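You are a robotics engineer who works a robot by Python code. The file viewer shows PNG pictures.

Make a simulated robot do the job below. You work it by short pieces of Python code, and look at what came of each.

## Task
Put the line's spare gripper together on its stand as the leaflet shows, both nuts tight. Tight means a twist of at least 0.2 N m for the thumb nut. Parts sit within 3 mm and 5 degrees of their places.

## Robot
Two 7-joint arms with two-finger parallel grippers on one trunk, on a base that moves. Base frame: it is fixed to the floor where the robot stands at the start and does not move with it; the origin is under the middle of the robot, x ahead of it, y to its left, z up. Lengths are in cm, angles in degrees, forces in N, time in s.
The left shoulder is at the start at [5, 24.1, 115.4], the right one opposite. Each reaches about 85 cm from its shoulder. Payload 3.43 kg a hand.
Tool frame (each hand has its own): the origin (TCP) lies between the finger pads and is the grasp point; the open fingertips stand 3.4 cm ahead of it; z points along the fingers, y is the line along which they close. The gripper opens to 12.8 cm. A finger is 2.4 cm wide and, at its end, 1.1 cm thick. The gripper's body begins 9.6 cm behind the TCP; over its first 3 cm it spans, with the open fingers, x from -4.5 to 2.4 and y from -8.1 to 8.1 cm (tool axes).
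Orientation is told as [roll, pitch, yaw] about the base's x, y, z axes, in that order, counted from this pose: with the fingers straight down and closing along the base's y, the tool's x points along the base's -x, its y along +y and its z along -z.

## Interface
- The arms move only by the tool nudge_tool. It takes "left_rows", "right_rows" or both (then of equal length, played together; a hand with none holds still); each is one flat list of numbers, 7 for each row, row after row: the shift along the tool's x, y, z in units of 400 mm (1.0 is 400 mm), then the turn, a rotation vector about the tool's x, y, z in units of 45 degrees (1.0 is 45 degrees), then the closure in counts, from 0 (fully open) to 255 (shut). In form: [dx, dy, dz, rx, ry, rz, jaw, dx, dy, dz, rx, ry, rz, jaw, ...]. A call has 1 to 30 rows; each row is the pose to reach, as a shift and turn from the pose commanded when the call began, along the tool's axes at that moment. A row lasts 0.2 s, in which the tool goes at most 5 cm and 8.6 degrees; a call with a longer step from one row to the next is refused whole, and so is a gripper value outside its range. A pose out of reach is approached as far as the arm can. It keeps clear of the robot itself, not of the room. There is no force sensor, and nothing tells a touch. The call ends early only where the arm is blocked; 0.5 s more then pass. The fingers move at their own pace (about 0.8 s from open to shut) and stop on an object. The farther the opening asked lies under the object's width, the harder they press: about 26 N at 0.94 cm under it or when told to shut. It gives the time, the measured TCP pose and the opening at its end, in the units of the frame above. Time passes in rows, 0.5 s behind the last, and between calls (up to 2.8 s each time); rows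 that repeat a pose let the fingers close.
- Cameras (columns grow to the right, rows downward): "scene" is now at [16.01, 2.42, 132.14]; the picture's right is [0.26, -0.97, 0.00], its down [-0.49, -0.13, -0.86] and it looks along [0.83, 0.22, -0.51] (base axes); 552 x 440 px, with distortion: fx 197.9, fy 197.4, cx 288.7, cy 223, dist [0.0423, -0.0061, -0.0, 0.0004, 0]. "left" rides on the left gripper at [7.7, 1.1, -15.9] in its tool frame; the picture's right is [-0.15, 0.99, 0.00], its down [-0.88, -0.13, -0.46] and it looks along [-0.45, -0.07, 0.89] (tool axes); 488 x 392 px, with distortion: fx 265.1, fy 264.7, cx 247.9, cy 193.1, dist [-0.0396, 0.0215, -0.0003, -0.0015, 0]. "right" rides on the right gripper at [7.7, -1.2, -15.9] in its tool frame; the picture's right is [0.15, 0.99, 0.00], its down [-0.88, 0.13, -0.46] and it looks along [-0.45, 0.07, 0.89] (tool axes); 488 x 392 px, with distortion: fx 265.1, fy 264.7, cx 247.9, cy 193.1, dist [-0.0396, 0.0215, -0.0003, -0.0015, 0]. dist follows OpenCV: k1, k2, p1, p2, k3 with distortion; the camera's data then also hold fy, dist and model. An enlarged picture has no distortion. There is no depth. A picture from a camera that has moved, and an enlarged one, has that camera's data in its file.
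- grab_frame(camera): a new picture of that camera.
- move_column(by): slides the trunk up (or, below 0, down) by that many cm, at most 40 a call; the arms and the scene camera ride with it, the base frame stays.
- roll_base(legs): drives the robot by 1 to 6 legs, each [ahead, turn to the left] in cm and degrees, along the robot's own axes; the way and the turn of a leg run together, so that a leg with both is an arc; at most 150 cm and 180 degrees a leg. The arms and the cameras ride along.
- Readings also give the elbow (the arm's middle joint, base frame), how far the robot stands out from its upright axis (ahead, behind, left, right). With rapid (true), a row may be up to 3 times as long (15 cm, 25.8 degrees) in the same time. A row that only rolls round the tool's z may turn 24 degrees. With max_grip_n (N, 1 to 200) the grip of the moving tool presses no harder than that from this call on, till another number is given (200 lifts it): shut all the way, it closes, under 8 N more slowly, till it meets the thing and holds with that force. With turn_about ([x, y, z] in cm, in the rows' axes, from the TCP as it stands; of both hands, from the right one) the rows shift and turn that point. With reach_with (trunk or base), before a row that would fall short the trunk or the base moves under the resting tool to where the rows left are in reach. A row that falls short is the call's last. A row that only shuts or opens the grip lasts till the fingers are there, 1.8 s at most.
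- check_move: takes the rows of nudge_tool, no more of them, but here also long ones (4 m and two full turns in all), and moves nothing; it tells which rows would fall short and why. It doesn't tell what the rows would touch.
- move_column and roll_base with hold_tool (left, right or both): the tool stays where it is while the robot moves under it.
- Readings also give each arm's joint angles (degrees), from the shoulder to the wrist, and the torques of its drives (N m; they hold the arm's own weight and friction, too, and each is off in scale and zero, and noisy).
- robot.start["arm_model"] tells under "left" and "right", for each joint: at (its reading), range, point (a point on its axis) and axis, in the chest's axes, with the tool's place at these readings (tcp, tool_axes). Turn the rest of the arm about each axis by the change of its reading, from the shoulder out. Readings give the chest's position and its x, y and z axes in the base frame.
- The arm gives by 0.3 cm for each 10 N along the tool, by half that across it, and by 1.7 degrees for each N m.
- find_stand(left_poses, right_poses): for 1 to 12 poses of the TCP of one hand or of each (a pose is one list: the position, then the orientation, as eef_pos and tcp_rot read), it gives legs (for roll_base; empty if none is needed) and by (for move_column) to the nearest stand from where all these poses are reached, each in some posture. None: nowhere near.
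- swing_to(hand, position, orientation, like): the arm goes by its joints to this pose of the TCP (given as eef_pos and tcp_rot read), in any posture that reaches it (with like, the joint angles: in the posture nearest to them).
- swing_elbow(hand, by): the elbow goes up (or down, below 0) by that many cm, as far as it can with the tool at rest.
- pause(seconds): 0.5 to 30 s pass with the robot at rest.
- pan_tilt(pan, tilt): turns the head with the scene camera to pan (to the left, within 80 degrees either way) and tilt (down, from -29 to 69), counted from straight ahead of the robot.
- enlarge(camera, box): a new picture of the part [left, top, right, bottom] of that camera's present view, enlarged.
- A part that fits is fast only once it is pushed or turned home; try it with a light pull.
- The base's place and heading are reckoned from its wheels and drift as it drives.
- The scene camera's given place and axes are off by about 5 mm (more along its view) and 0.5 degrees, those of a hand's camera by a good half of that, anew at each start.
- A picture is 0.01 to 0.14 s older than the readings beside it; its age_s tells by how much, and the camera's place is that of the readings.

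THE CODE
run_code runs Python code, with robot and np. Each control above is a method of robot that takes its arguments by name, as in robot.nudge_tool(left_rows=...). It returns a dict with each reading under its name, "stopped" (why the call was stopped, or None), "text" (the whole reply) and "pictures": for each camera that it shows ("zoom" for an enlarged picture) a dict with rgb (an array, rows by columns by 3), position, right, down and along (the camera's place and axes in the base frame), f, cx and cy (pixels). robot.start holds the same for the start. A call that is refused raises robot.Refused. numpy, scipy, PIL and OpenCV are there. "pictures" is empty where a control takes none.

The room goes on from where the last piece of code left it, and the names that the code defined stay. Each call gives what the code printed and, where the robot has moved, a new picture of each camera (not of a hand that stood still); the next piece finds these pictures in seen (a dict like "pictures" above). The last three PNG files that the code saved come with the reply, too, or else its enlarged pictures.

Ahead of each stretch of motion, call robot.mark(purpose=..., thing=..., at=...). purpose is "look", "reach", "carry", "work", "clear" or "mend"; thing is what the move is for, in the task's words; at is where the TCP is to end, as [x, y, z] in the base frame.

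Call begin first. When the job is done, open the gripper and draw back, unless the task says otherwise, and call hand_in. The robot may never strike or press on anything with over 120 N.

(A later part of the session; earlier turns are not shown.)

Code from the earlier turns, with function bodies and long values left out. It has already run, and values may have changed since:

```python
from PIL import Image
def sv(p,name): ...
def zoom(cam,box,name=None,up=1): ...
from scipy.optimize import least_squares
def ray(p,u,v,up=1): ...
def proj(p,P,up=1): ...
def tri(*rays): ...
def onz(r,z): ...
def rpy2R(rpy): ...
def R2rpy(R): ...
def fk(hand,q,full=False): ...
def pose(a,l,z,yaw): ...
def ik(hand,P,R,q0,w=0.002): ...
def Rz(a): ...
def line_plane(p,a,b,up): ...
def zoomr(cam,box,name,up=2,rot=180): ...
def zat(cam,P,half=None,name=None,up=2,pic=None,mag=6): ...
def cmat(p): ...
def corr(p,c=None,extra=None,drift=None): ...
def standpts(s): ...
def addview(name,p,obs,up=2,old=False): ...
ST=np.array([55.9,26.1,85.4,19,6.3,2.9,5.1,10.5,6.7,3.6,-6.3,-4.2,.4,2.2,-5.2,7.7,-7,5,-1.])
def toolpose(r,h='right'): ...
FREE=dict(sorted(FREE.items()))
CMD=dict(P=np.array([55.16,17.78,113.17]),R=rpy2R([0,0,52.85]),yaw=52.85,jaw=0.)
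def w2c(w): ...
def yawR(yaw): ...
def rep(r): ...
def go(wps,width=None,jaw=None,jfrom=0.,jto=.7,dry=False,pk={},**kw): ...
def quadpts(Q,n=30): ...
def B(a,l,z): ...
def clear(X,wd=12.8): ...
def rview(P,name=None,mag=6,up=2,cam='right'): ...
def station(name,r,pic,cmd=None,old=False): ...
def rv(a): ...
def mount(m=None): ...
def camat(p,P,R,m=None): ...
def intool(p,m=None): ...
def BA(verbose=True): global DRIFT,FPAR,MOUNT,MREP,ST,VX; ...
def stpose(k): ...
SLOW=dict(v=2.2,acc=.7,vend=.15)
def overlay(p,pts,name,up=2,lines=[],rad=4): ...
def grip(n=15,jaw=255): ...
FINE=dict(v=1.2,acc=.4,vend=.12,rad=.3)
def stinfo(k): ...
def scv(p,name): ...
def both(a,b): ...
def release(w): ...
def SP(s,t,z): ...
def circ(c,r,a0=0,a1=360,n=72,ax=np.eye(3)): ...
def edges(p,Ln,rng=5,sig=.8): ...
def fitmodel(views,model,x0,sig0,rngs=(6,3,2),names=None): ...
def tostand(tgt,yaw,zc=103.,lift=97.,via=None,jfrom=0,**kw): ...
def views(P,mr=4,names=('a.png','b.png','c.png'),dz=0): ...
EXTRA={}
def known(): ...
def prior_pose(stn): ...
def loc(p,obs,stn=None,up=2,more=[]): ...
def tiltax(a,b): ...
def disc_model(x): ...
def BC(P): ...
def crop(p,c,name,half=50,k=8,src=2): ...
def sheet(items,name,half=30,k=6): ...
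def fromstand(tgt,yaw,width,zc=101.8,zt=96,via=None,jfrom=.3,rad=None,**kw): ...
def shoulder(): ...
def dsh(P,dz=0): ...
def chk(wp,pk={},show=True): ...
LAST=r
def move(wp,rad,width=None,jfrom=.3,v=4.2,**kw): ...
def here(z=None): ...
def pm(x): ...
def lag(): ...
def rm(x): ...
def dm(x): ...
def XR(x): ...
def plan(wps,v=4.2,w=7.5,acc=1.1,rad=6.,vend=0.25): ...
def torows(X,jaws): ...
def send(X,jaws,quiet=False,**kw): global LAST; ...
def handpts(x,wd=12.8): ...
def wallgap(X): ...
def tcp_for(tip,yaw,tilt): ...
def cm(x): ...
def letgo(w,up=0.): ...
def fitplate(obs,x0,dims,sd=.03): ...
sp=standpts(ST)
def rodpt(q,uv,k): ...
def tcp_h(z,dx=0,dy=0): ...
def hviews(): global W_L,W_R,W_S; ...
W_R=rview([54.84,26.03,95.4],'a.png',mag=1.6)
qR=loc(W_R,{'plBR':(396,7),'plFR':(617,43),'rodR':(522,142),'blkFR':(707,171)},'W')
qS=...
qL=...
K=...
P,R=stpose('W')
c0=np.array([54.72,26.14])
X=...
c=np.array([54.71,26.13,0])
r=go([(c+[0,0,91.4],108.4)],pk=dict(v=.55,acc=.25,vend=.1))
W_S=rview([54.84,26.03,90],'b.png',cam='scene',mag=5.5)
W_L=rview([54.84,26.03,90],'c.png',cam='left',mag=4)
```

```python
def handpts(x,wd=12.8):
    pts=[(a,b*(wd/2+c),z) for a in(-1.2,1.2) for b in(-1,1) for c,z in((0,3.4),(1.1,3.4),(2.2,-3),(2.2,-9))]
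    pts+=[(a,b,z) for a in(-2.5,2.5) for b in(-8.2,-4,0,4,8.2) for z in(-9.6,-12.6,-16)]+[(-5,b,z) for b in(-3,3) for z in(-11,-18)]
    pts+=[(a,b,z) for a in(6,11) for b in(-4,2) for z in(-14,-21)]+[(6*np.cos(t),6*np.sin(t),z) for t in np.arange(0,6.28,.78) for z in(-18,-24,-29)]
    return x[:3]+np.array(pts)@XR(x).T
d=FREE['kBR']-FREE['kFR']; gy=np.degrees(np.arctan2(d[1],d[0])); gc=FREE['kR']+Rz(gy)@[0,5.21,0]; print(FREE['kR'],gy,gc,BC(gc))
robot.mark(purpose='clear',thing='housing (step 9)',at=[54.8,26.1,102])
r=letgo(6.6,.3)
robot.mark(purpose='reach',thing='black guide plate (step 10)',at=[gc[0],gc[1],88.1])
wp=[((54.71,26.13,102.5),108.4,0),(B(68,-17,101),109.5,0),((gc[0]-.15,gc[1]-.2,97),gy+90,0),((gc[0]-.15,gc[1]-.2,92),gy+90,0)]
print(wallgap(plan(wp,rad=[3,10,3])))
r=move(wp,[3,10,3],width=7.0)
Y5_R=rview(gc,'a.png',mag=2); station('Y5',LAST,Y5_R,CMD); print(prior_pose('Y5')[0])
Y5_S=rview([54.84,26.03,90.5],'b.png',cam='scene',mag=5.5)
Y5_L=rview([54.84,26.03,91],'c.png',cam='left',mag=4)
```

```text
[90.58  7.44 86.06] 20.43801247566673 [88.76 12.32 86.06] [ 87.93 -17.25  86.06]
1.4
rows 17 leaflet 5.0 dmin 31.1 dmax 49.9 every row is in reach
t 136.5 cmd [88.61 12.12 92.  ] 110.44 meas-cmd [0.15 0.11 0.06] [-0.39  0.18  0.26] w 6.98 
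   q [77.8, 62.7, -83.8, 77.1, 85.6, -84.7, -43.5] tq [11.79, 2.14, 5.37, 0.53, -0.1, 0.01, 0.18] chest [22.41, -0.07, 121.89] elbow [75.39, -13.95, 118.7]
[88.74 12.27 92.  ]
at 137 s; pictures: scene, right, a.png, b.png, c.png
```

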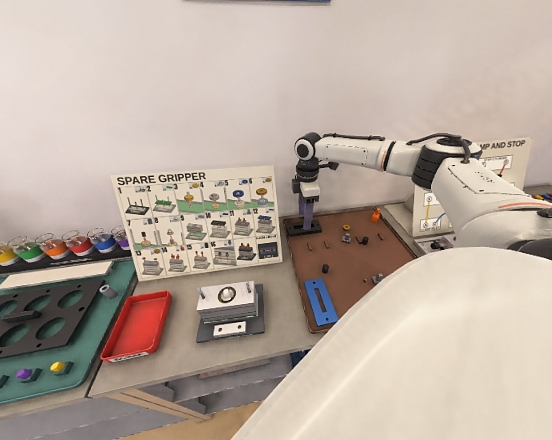

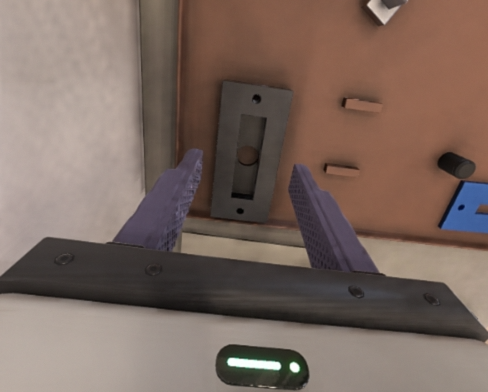

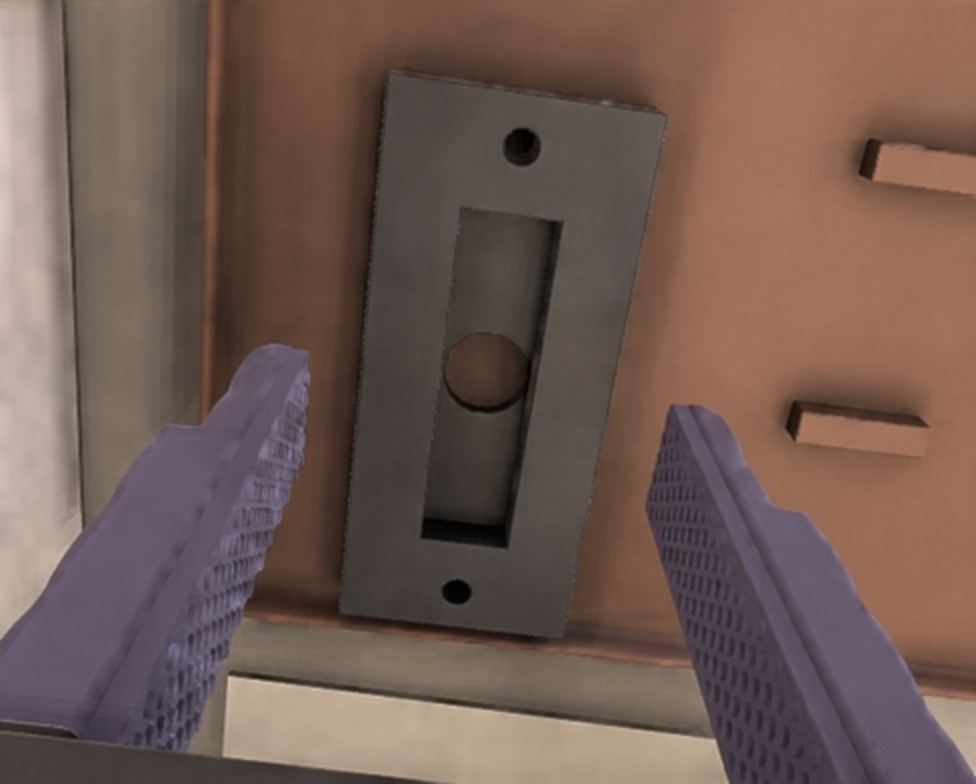

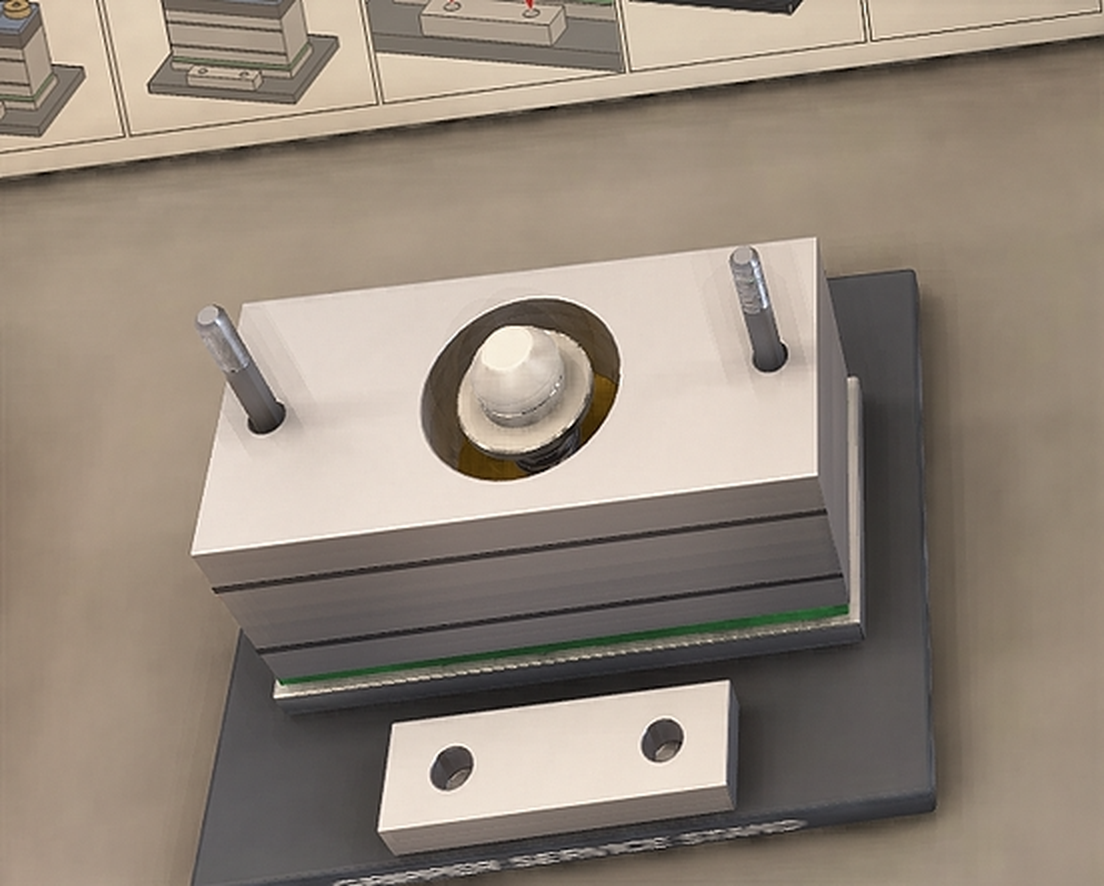

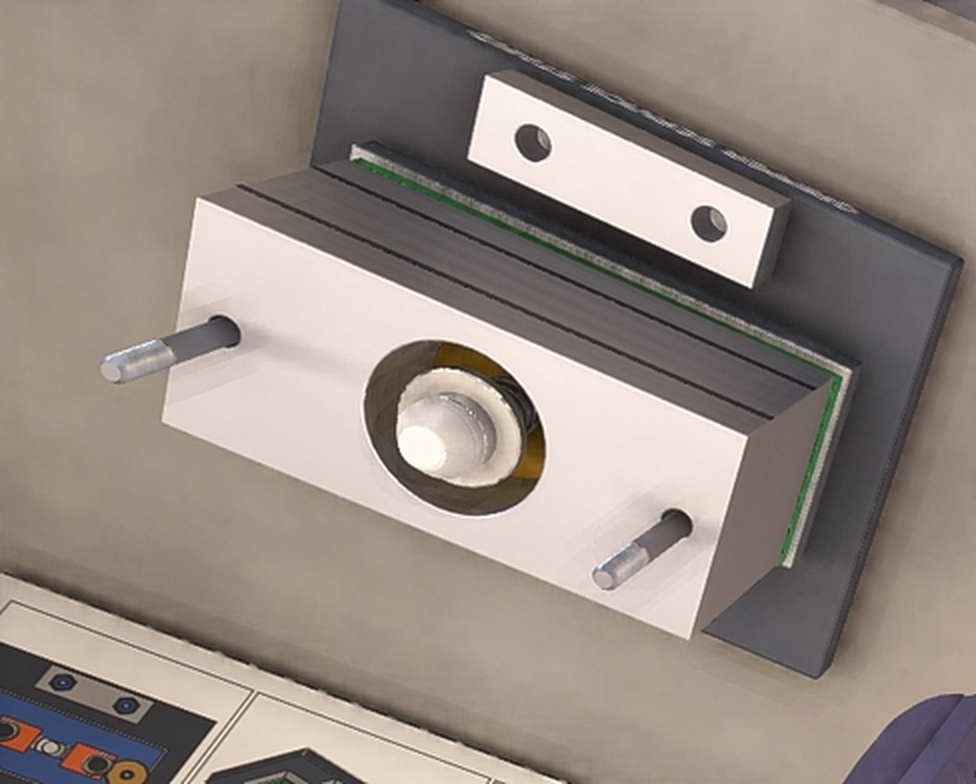

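```python
qS=loc(Y5_S,{'rodL':(208,315),'rodR':(743,256),'plFL':(273,698),'plBR':(858,378),'plFR':(860,622),'blkBL':(392,723),'blkBR':(729,680),'blkFL':(378,831),'blkFR':(725,786),'holeR':(662,740),'holeL':(452,768)})
qL=loc(Y5_L,{'rodL':(603,579),'rodR':(110,373),'blkBL':(752,289),'blkFL':(774,208),'holeL':(709,223),'blkBR':(468,160),'blkFR':(485,76),'holeR':(533,142),'plFR':(352,145),'plFL':(851,370),'plBL':(792,568)})
x,K=fitplate([(qS,{'FL':(191,555),'FR':(817,474),'BR':(817,237),'BL':(243,303)}),(qL,{'FL':(747,436),'BL':(690,639),'FR':(198,196),'BR':(162,421)})],[54.84,26.03,92.75,0,0,18.4],[6.2,2.76,6.02,5.21],sd=.01)
EXTRA.update({'H'+k:K[k] for k in['FL','FR','BL','BR']}); ZH=x[2]
print('cone',tri(ray(qS,506,348,2),ray(qL,423,450,2)))
P,R=prior_pose('Y5'); q=camat(Y5_R,P,R)
xg,Kg=fitplate([(q,{'R':(521,146),'L':(456,591),'BR':(388,72),'FR':(666,116),'BL':(338,613),'FL':(563,637)})],[*gc,0,0,gy],[6.2,2.76,1.6,5.21],sd=.005)
print(Kg['R']-FREE['kR'],Kg['FR']-FREE['kFR'],Kg['M']-P)
A=Rz(xg[5]); z=xg[2]
for uv in [(459,208),(563,221),(507,548),(420,539)]: print(A.T@(onz(ray(q,*uv,2),z)-xg[:3]))
xx=fitmodel([q],lambda x:[[circ([xg[0],xg[1],x[0]],x[1],n=50)]],[z-1.2,1.],[1,1],rngs=(6,3,2))
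```

```text
scene loc [ 0.16  0.03 -0.1   0.03 -0.09 -0.25] res [-0.   0.6  0.5  0.  -0.5 -0.4 -0.4 -0.4  0.  -0.1  0.   0.5  0.2  0.1 -0.4  0.1  0.6 -0.8  0.2  0.2 -0.2  0.1]
left loc [-0.06 -0.31  0.11  0.15 -0.08 -0.06] res [ 0.4 -0.3  0.3 -0.4 -0.2 -0.7 -0.1  0.3 -0.2  0.3 -0.5 -0.4 -0.1 -0.2 -0.3  0.7  0.4  0.8  0.6  0.2 -0.3 -0.3]
plate [54.82 26.   92.92  0.06 -0.31 18.64  6.19  2.76  6.02  5.21] res px [-0.1 -0.2  0.3  1.   0.   0.4 -0.   0.4  0.3  0.1 -0.3  0.2 -0.5  0.7 -0.2  0.6]
cone (array([54.91, 26.06, 94.38]), [0.003, 0.003])
plate [88.69 12.24 86.06  0.24 -0.39 21.29  6.2   2.76  1.6   5.21] res px [-0.   0.2 -0.1  0.1  0.1  0.3  0.2 -0.8  0.8 -0.  -1.4  0.1]
[ 0.   -0.06 -0.  ] [ 0.04 -0.07  0.01] [-0.05 -0.03 -5.94]
[ 1.08 -3.85  0.  ]
[-1.08 -3.88  0.  ]
[-1.07  3.86  0.  ]
[1.03 3.9  0.  ]
fit [84.82  1.  ] med px 0.24 n 42
at 137 s; pictures: none, as the robot has not moved
```

```python
oS={'rodL':(208,315),'rodR':(743,256),'plFL':(273,698),'plBR':(858,378),'plFR':(860,622),'blkBL':(392,723),'blkBR':(729,680),'blkFL':(378,831),'blkFR':(725,786),'holeR':(662,740),'holeL':(452,768)}
oL={'rodL':(603,579),'rodR':(110,373),'blkBL':(752,289),'blkFL':(774,208),'holeL':(709,223),'blkBR':(468,160),'blkFR':(485,76),'holeR':(533,142),'plFR':(352,145),'plFL':(851,370),'plBL':(792,568)}
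ST0=ST.copy()
def f(x):
    s=ST0.copy(); s[[0,1,3]]+=x[:3]; K=standpts(s); o=[]
    for p,ob,e in((Y5_S,oS,x[3:9]),(Y5_L,oL,x[9:15])):
        o+=[((proj(corr(p,None,e),np.array([K[k] for k in ob]),2)-np.array(list(ob.values())))/1.).ravel(),e/[.06,.06,.06,.08,.08,.08]]
    return np.concatenate(o)
rr=least_squares(f,np.zeros(15),loss='soft_l1',f_scale=2); print(rr.x)
ST[[0,1,3]]+=rr.x[:3]; sp=standpts(ST); print(ST[:4])
qS=loc(Y5_S,oS); qL=loc(Y5_L,oL)
x,K=fitplate([(qS,{'FL':(191,555),'FR':(817,474),'BR':(817,237),'BL':(243,303)}),(qL,{'FL':(747,436),'BL':(690,639),'FR':(198,196),'BR':(162,421)})],[54.84,26.03,92.75,0,0,18.4],[6.2,2.76,6.02,5.21],sd=.01)
EXTRA.update({'H'+k:K[k] for k in['FL','FR','BL','BR']}); ZH=x[2]
print('cone',tri(ray(qS,506,348,2),ray(qL,423,450,2))[0]-sp['mid'])
CMD['R']=rv([-.3,0.02,.05])@CMD['R']; CMD['P']=CMD['P']+[.15,.08,-.03]
P,R=prior_pose('Y5'); off=P-CMD['P']; print(off)
r=go([((xg[0]-off[0],xg[1]-off[1],88.15),111.25,0)],pk=SLOW,quiet=True)
r=grip(15); assert 5.2<r['right_gripper_width']<5.8
robot.mark(purpose='carry',thing='black guide plate (step 10)',at=[ST[0],ST[1],96.55])
r=move([here(96),(B(68,-18,103),110),((ST[0]+.03,ST[1]-.1,104),ST[3]+90),((ST[0]+.03,ST[1]-.1,101.4),ST[3]+90)],[5,10,2])
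def pviews(z,mr=2.):
    global W_R,W_S,W_L
    W_R=rview([ST[0],ST[1],z],'a.png',mag=mr); W_S=rview([ST[0],ST[1],z-4],'b.png',cam='scene',mag=4.6); W_L=rview([ST[0],ST[1],z-5],'c.png',cam='left',mag=3.6); station('W',LAST,W_R,CMD)
pviews(99.3)
```

```text
[ 0.16  0.26 -0.3  -0.01 -0.01 -0.    0.08 -0.05 -0.02 -0.01 -0.07  0.12  0.04 -0.03  0.05]
[55.   26.29 86.31 18.14]
scene loc [-0.01 -0.   -0.01  0.09 -0.06 -0.03] res [-0.1  0.4  0.   0.  -0.1 -0.6 -0.2 -0.1  0.   0.1  0.1  0.4  0.2  0.2 -0.4 -0.   0.4 -0.7  0.1  0.2 -0.2 -0. ]
left loc [ 0.   -0.08  0.19  0.04 -0.07  0.06] res [ 0.5  0.1  0.5 -0.5 -0.3 -0.5 -0.1  0.5 -0.2  0.4 -0.5 -0.7  0.1 -0.4 -0.2  0.5  0.3  0.4  0.4  0.4 -0.7 -0.4]
plate [54.97 26.26 92.92  0.19 -0.32 18.5   6.2   2.76  6.02  5.21] res px [-0.1 -0.1  0.2  0.9 -0.1  0.3 -0.   0.6  0.2  0.1 -0.4  0.3 -0.5  0.7 -0.1  0.5]
cone [0.06 0.03 1.3 ]
[-0.02  0.06  0.03]
t 139.3 cmd [88.7  12.17 88.15] 111.25 meas-cmd [-0.06  0.2   0.04] [ 0.02  0.22 -0.15] w 5.58 
   q [73.4, 61.8, -84.2, 75.4, 84.9, -79.6, -44.6] tq [11.8, 2.35, 5.37, 0.49, 0.13, -0.01, 0.04] chest [22.4, -0.07, 121.89] elbow [75.32, -13.91, 117.4]
rows 16 leaflet 5.0 dmin 30.9 dmax 50.5 every row is in reach
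t 143.0 cmd [ 55.03  26.19 101.4 ] 108.14 meas-cmd [0.   0.22 0.14] [-0.06 -0.13 -0.14] w 5.58 
   q [87.5, 31.4, -82.0, 109.3, 90.3, -97.2, 22.7] tq [12.54, 0.46, 5.59, 0.28, -0.05, 0.05, 0.2] chest [22.5, -0.07, 122.32] elbow [72.68, 2.64, 121.38]
at 143 s; pictures: scene, right, a.png, b.png, c.png
```

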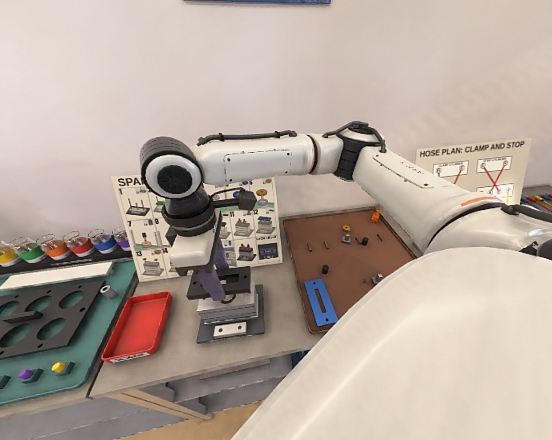

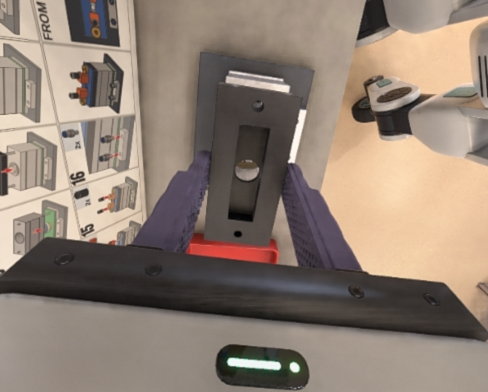

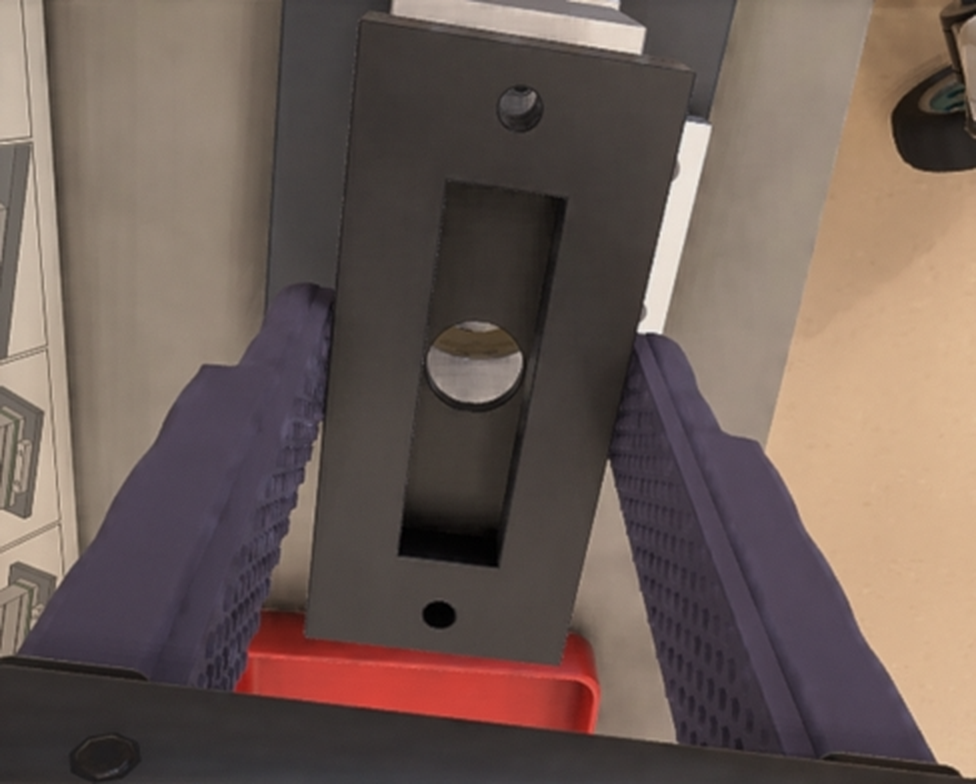

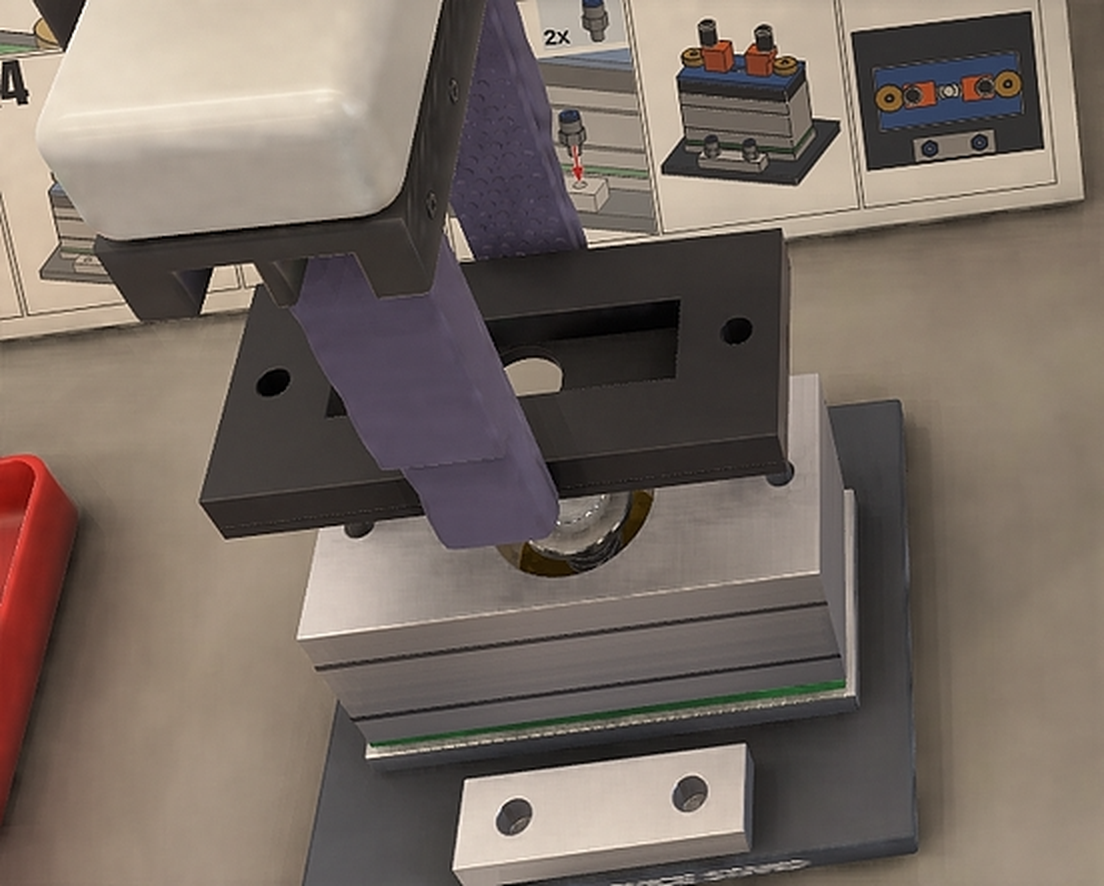

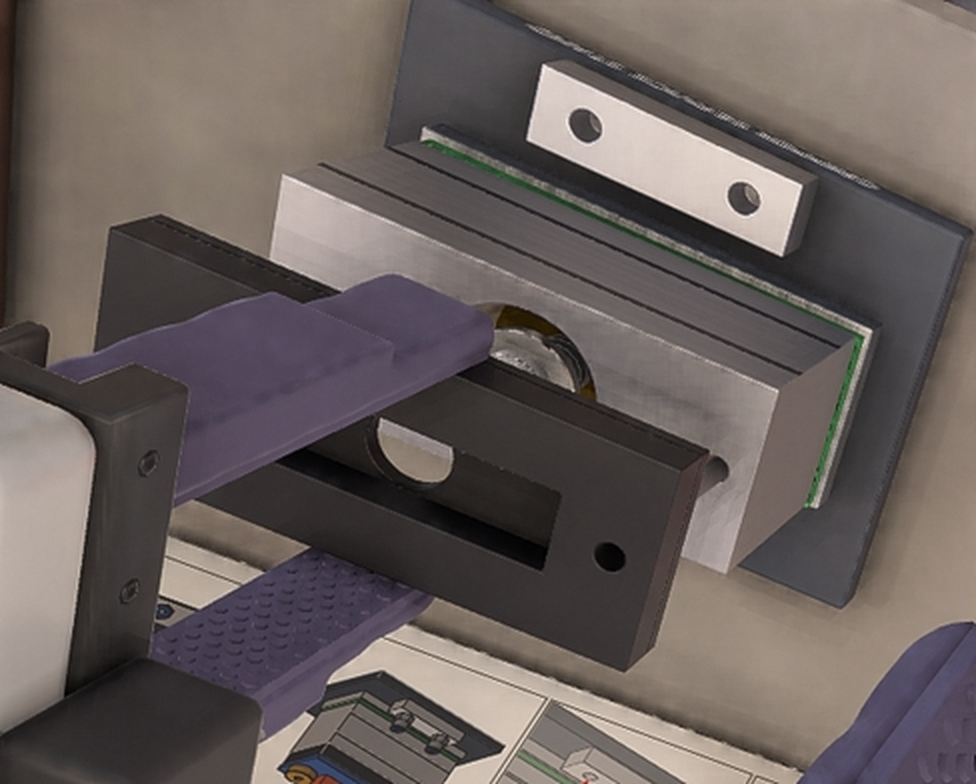

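```python
qR=loc(W_R,{'HFR':(645,26),'blkFR':(711,124)},'W')
qS=loc(W_S,{'HFL':(297,640),'HFR':(820,570),'HBR':(818,374),'plFL':(364,759),'plBR':(853,490),'plFR':(855,694),'blkBL':(463,779),'blkBR':(746,743),'blkFL':(452,871),'blkFR':(743,833),'holeR':(689,793),'holeL':(514,817)})
qL=loc(W_L,{'HFL':(778,390),'HFR':(284,174),'HBL':(726,574),'blkBL':(783,257),'blkFL':(802,184),'holeL':(744,198),'blkBR':(527,140),'blkFR':(543,65),'holeR':(585,125),'plFR':(422,127),'plFL':(872,329),'plBL':(819,508)})
x,K=fitplate([(qR,{'R':(520,108),'L':(439,614),'BR':(359,21),'FR':(696,73),'BL':(304,637),'FL':(560,664)}),(qS,{'R':(736,330),'L':(273,382),'FL':(200,502),'FR':(779,435),'BR':(781,229),'fl':(225,539)}),(qL,{'L':(610,556),'FL':(673,478),'FR':(109,228),'BL':(626,672),'fl':(711,455),'fr':(161,214)})],[*ST[:2],99.3,0,0,18.2],[6.2,2.76,1.62,5.21],sd=.02)
print('L',K['l']-sp['rodL'],'R',K['r']-sp['rodR'],'top',K['M']-sp['mid']); P,R=stpose('W'); print(R.T@(K['M']-P))
```

```text
right loc [-0.05  0.07  0.01  0.02  0.02 -0.02] res [0.  0.1 0.  0.1]
W true [ 55.01  26.45 101.47] true-cmd [-0.02  0.26  0.07] [-0.05 -0.06 -0.19]
scene loc [-0.05  0.02  0.03  0.08  0.01  0.06] res [-0.5 -0.1 -0.3  1.4  0.2 -0.3  0.1 -0.6 -0.3 -0.1 -0.1  0.2  0.6  0.6 -0.1  0.2 -0.1 -0.5  0.1 -1.2  0.4  0.4 -0.   0.1]
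left loc [-0.01 -0.09  0.1   0.02 -0.01  0.05] res [ 0.4 -0.2 -0.3  0.1  0.1 -0.8 -0.3 -0.5  0.3  0.5 -0.1  0.2 -0.3 -0.2 -0.1 -0.2  0.2  0.3  0.6  0.4  0.3  0.8 -0.8 -0.4]
plate [55.03 26.44 99.35  0.05 -0.53 18.11  6.19  2.77  1.65  5.21] res px [-0.2 -0.  -0.2 -0.3  0.5 -0.9 -0.7 -0.4  0.3 -0.7 -0.8  0.2 -0.1  0.4 -0.4  0.2 -1.3 -0.1 -1.4 -0.3 -0.3 -0.8 -0.8 -0.5 -0.2  0.2  3.5 -3.7  0.4 -0.4 -1.
 -0.1 -1.  -2.3 -0.2  0.2]
L [0.05 0.15 0.78] R [0.04 0.16 0.8 ] top [0.03 0.15 6.28]
[ 0.01 -0.02  2.12]
at 143 s; pictures: none, as the robot has not moved
```

```python
import inspect
robot.mark(purpose='carry',thing='guide plate',at=[54.985,26.035,96.6])
print(SLOW,FINE)
y=CMD['yaw']
send([[54.99,26.06,101.15,y],[54.985,26.035,100.85,y],[54.985,26.035,100.5,y],[54.985,26.035,100.1,y],[54.985,26.035,99.75,y],[54.985,26.035,99.5,y]],[255]*6)
print('lag',lag(),LAST['right_joint torques'])
pviews(96.5)
```

```text
{'v': 2.2, 'acc': 0.7, 'vend': 0.15} {'v': 1.2, 'acc': 0.4, 'vend': 0.12, 'rad': 0.3}
t 144.5 cmd [54.98 26.04 99.5 ] 108.14 meas-cmd [0.02 0.16 0.  ] [-0.06 -0.13 -0.14] w 5.58 
   q [85.6, 31.8, -83.2, 109.8, 88.0, -95.6, 22.6] tq [12.7, 0.4, 5.55, 0.35, 0.01, 0.03, 0.04] chest [22.5, -0.07, 122.32] elbow [72.65, 2.34, 120.62]
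lag 0.0 [12.7, 0.4, 5.55, 0.35, 0.01, 0.03, 0.04]
at 145 s; pictures: scene, right, a.png, b.png, c.png
```

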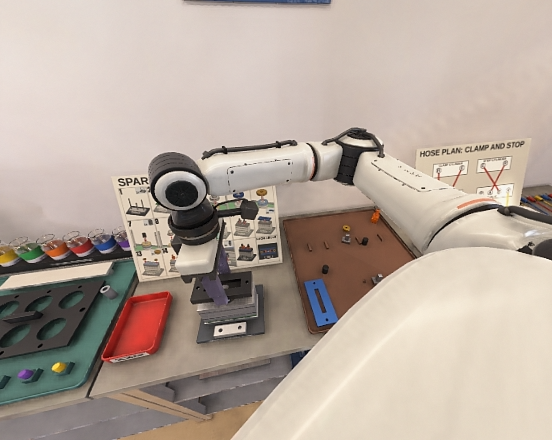

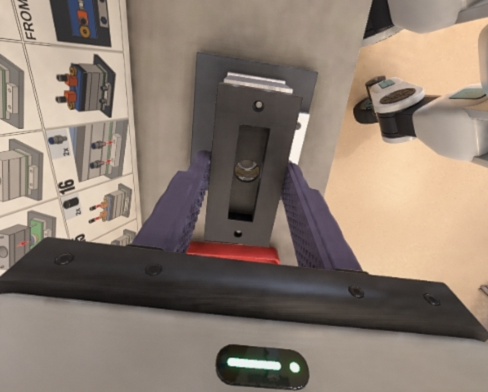

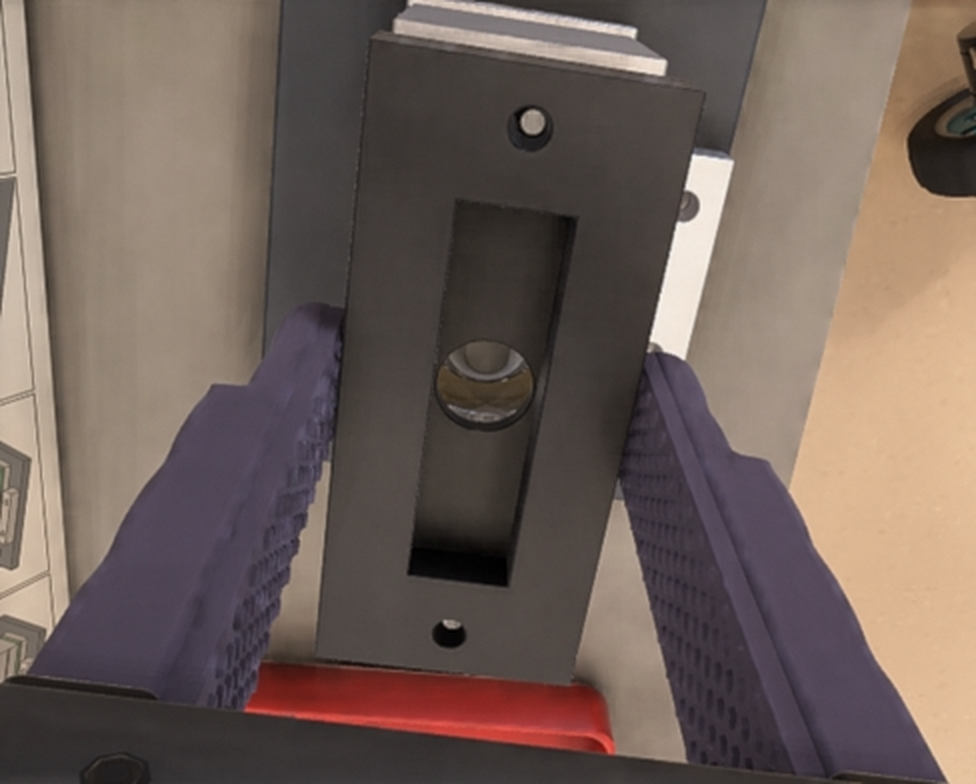

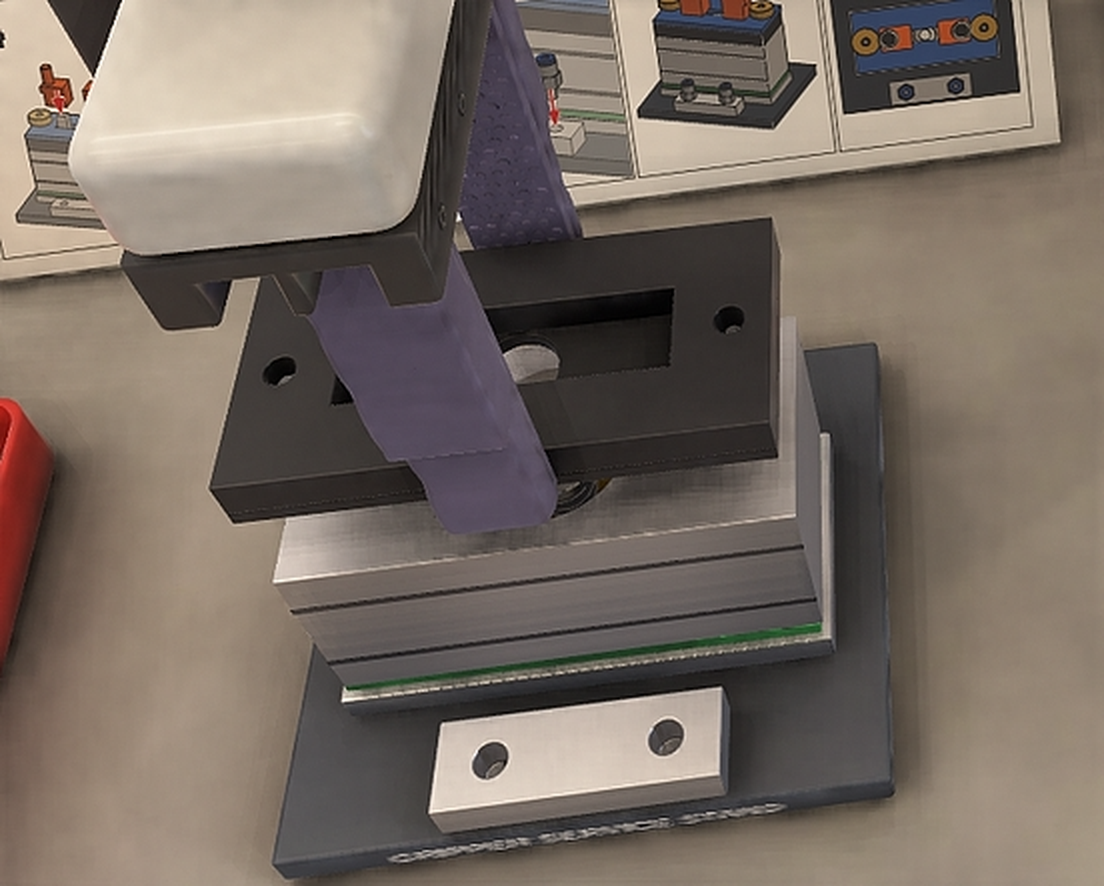

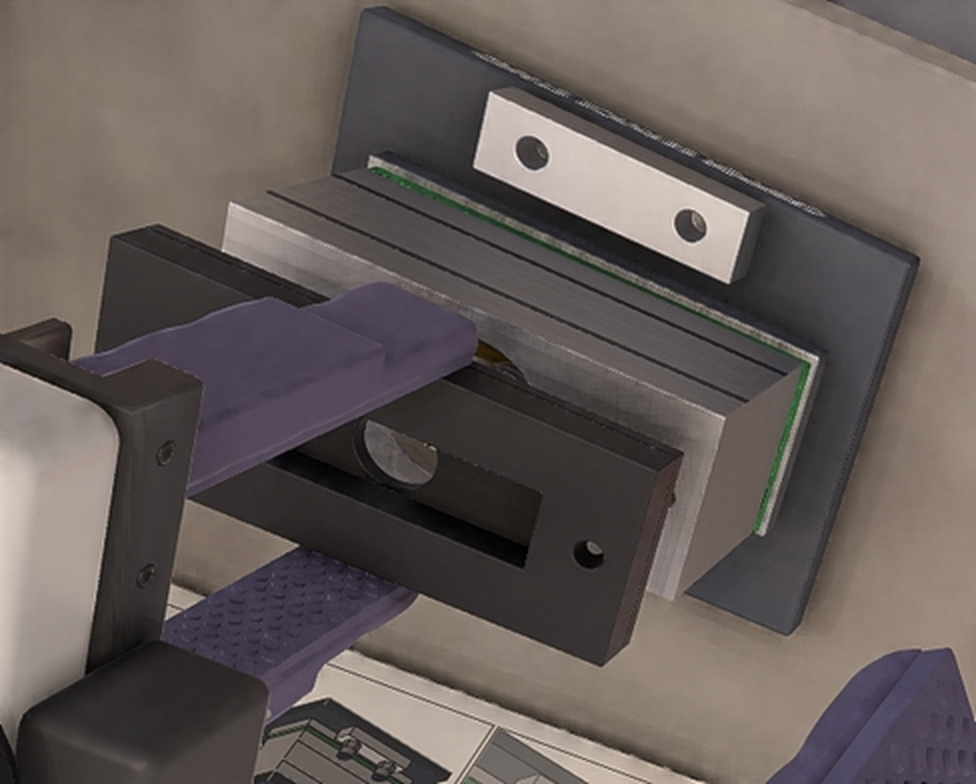

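```python
sp=standpts(ST)
print(sp['rodL'],sp['rodR'])
def zpx(z,u,v,up=2):
    # zoom pixel -> 3D point at height
    return z
qR=stpose('W') if False else None
pR=onz(corr(W_R),531,128,97.4,2) if False else None
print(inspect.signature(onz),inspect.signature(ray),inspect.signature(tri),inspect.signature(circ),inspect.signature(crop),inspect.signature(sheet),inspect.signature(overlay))
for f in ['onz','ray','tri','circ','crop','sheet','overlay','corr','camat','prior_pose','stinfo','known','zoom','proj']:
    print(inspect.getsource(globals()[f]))
```

```text
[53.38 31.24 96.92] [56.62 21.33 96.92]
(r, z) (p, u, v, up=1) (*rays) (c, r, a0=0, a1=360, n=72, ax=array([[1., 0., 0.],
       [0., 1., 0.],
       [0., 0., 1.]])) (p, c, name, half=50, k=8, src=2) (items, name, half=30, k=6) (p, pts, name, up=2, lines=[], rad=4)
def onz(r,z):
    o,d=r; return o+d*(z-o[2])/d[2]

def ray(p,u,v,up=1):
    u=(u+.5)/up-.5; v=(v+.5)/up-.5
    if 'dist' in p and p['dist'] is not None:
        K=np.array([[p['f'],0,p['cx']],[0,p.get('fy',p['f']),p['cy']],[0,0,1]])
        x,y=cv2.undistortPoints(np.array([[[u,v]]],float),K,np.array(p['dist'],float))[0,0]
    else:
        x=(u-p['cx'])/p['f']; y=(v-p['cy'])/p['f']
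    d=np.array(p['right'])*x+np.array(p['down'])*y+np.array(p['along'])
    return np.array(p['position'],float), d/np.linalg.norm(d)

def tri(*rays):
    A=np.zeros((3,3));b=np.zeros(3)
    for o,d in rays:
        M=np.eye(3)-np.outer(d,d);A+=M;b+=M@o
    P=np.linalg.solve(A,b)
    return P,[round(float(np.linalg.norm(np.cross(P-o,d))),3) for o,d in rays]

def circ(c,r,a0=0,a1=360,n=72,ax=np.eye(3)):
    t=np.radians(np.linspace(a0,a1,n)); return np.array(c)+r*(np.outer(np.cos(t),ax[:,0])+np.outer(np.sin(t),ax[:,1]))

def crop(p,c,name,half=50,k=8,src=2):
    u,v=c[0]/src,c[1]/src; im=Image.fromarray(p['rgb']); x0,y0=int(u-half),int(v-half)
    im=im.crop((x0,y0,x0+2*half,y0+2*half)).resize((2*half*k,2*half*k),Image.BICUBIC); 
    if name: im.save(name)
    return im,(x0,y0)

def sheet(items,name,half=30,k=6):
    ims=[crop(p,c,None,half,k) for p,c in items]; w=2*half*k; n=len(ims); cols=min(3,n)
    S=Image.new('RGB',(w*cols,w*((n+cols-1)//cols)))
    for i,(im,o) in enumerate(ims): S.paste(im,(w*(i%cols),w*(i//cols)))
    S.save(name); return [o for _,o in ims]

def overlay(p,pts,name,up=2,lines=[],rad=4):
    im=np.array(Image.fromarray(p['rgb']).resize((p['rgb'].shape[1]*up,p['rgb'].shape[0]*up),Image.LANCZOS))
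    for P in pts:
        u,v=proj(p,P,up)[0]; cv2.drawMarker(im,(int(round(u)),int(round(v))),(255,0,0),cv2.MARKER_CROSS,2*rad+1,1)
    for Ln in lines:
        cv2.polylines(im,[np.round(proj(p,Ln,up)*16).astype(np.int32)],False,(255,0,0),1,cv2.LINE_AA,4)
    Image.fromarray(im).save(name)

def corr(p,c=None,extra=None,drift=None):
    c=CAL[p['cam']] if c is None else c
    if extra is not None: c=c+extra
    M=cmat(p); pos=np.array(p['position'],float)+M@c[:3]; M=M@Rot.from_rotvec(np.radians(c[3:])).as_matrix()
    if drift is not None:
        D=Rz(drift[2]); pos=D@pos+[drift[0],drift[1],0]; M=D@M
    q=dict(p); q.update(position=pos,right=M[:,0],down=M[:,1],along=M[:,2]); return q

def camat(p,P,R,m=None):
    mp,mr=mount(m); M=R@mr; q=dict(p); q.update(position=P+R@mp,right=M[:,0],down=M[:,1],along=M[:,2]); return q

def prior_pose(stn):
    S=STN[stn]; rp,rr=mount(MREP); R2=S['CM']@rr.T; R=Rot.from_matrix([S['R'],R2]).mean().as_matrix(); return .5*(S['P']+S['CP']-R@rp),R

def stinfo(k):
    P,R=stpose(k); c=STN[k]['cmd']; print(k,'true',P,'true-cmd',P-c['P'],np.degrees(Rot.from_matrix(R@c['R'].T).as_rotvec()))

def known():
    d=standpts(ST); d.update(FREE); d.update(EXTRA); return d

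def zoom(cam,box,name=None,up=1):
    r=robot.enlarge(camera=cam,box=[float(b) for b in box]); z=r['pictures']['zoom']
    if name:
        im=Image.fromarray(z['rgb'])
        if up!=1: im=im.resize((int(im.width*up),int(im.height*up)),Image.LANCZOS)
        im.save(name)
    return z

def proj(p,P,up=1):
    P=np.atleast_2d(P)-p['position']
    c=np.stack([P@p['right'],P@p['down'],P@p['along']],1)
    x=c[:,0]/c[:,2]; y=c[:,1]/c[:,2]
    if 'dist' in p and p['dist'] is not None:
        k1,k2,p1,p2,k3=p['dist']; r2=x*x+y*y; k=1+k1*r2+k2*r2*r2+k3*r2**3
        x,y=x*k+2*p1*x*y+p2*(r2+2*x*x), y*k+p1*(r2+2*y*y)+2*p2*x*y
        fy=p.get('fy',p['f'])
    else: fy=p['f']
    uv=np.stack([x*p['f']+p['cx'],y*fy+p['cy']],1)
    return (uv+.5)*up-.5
at 145 s; pictures: none, as the robot has not moved
```

```python
zR=rview([56.62,21.33,97.2],None,mag=8); zL=rview([53.38,31.24,97.2],None,mag=8)
zSR=rview([56.62,21.33,97.2],None,mag=8,cam='scene'); zLR=rview([56.62,21.33,97.2],None,mag=8,cam='left')
def pair(zs,name,half=60,k=4):
    ims=[];offs=[]
    for z,c in zs:
        im,o=crop(z,c,None,half,k,src=1); ims.append(im); offs.append(o)
    w=2*half*k; S=Image.new('RGB',(w*len(ims),w))
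    for i,im in enumerate(ims): S.paste(im,(i*w,0))
    S.save(name); return offs
cR=proj(corr(zR),[56.62,21.33,97.2])[0]; cL=proj(corr(zL),[53.38,31.24,97.2])[0]
offs=pair([(zR,cR),(zL,cL)],'a.png',half=70,k=4); print(offs,zR['f'])
```

```text
[(173, 126), (174, 125)] 2086.0
at 145 s; pictures: a.png
```

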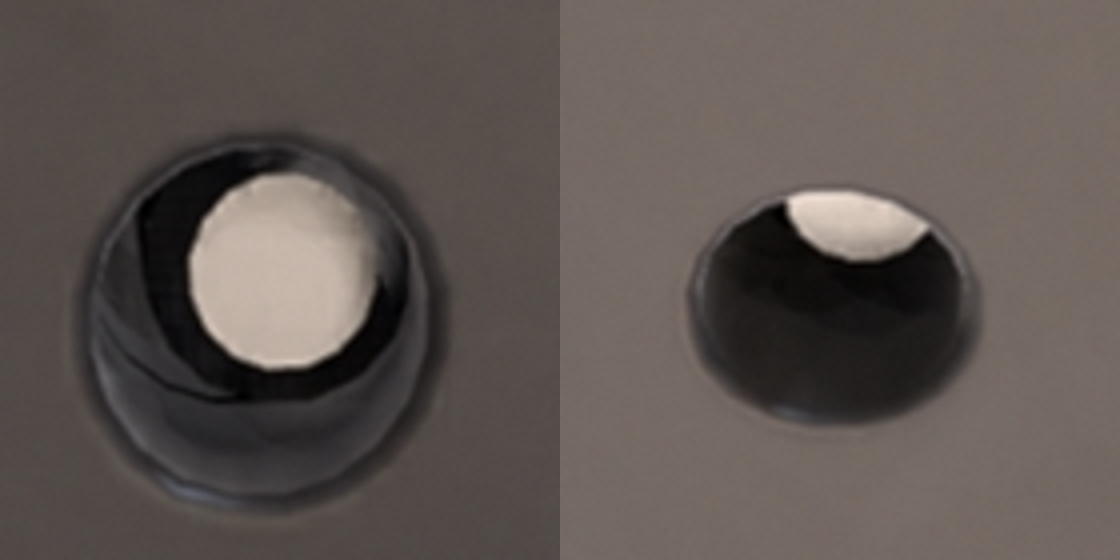

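```python
P0,R0_=prior_pose('W')
def q_(z): return camat(z,P0,R0_)
def pk_(z,o,u,v,k=4): return ray(q_(z),o[0]+(u+.5)/k-.5,o[1]+(v+.5)/k-.5)
zt=P0[2]-2.12; print(P0,zt)
for ztip in (96.85,96.92,97.0):
    hR=onz(pk_(zR,offs[0],260,324),zt); tR=onz(pk_(zR,offs[0],285,272),ztip)
    hL=onz(pk_(zL,offs[1],275,305),zt); tL=onz(pk_(zL,offs[1],298,200),ztip)
    print(ztip,'R',hR,tR,(hR-tR)[:2].round(3),'L',hL,tL,(hL-tL)[:2].round(3),np.linalg.norm(hL-hR),np.linalg.norm(tL-tR))
print('hole r',np.linalg.norm(onz(pk_(zR,offs[0],80,324),zt)-onz(pk_(zR,offs[0],440,324),zt))/2,'tip r',np.linalg.norm(onz(pk_(zR,offs[0],190,272),96.92)-onz(pk_(zR,offs[0],381,272),96.92))/2)
```

```text
[54.96 26.24 99.48] 97.35815950009234
96.85 R [56.58 21.3  97.36] [56.53 21.24 96.85] [0.05 0.06] L [53.33 31.18 97.36] [53.28 31.18 96.85] [ 0.05 -0.  ] 10.408750206015556 10.464144871643763
96.92 R [56.58 21.3  97.36] [56.54 21.23 96.92] [0.04 0.07] L [53.33 31.18 97.36] [53.3  31.14 96.92] [0.03 0.04] 10.408750206015556 10.424963969477092
97.0 R [56.58 21.3  97.36] [56.55 21.22 97.  ] [0.04 0.07] L [53.33 31.18 97.36] [53.32 31.09 97.  ] [0.01 0.1 ] 10.408750206015556 10.380185795572325
hole r 0.3770480205693455 tip r 0.20431068219080242
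at 145 s; pictures: none, as the robot has not moved
```

```python
y=CMD['yaw']; px,py=54.95,25.98
send([[px,py,99.4,y],[px,py,99.25,y],[px,py,99.1,y],[px,py,98.9,y],[px,py,98.7,y]],[255]*5)
print('lag',lag(),LAST['right_joint torques'])
```

```text
t 145.9 cmd [54.95 25.98 98.7 ] 108.14 meas-cmd [-0.19  0.21  0.  ] [-0.06 -0.13 -0.24] w 5.58 
   q [84.7, 31.9, -83.8, 110.1, 87.0, -94.8, 22.8] tq [12.74, 0.27, 5.48, 0.34, -0.05, -0.02, 0.08] chest [22.5, -0.08, 122.32] elbow [72.83, 2.44, 119.7]
lag 0.0 [12.74, 0.27, 5.48, 0.34, -0.05, -0.02, 0.08]
at 146 s; pictures: scene, right
```

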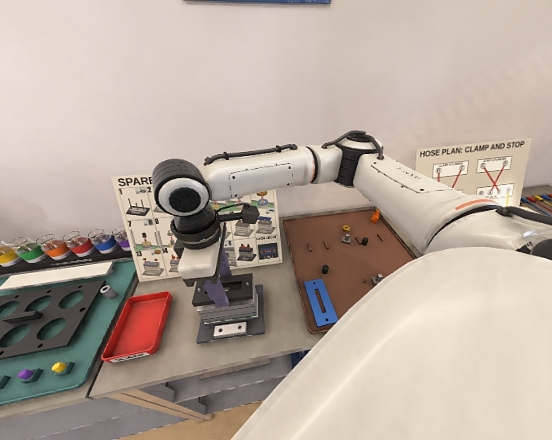

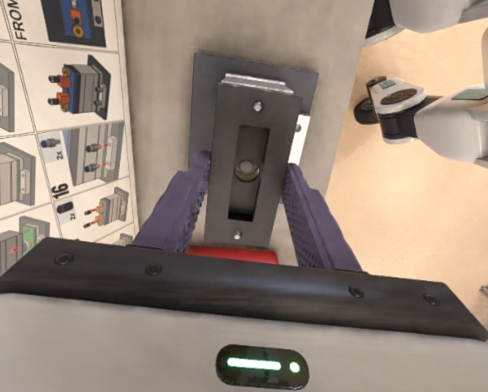

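```python
def down(zs,step=.3,lim=.25):
    for z in zs:
        z0=CMD['P'][2]; n=max(1,int(np.ceil(abs(z0-z)/step)))
        send([np.r_[CMD['P'][:2],zz,CMD['yaw'],CMD['tilt']] for zz in np.linspace(z0,z,n+1)[1:]],[CMD['jaw']]*n,quiet=True)
        print('z',z,'lag %.2f'%lag(),'xy',np.round(np.array(LAST['right_eef_pos'][:2])-CMD['P'][:2],2),LAST['right_joint torques'][:4])
        if lag()>lim: return False
    return True
down([97.6,96.6],step=.35)
pviews(95)
```

```text
z 97.6 lag 0.01 xy [-0.01  0.35] [12.64, 0.06, 5.56, 0.0]
z 96.6 lag 0.20 xy [-0.06  0.2 ] [11.22, -0.15, 5.09, 0.29]
at 148 s; pictures: scene, right, a.png, b.png, c.png
```

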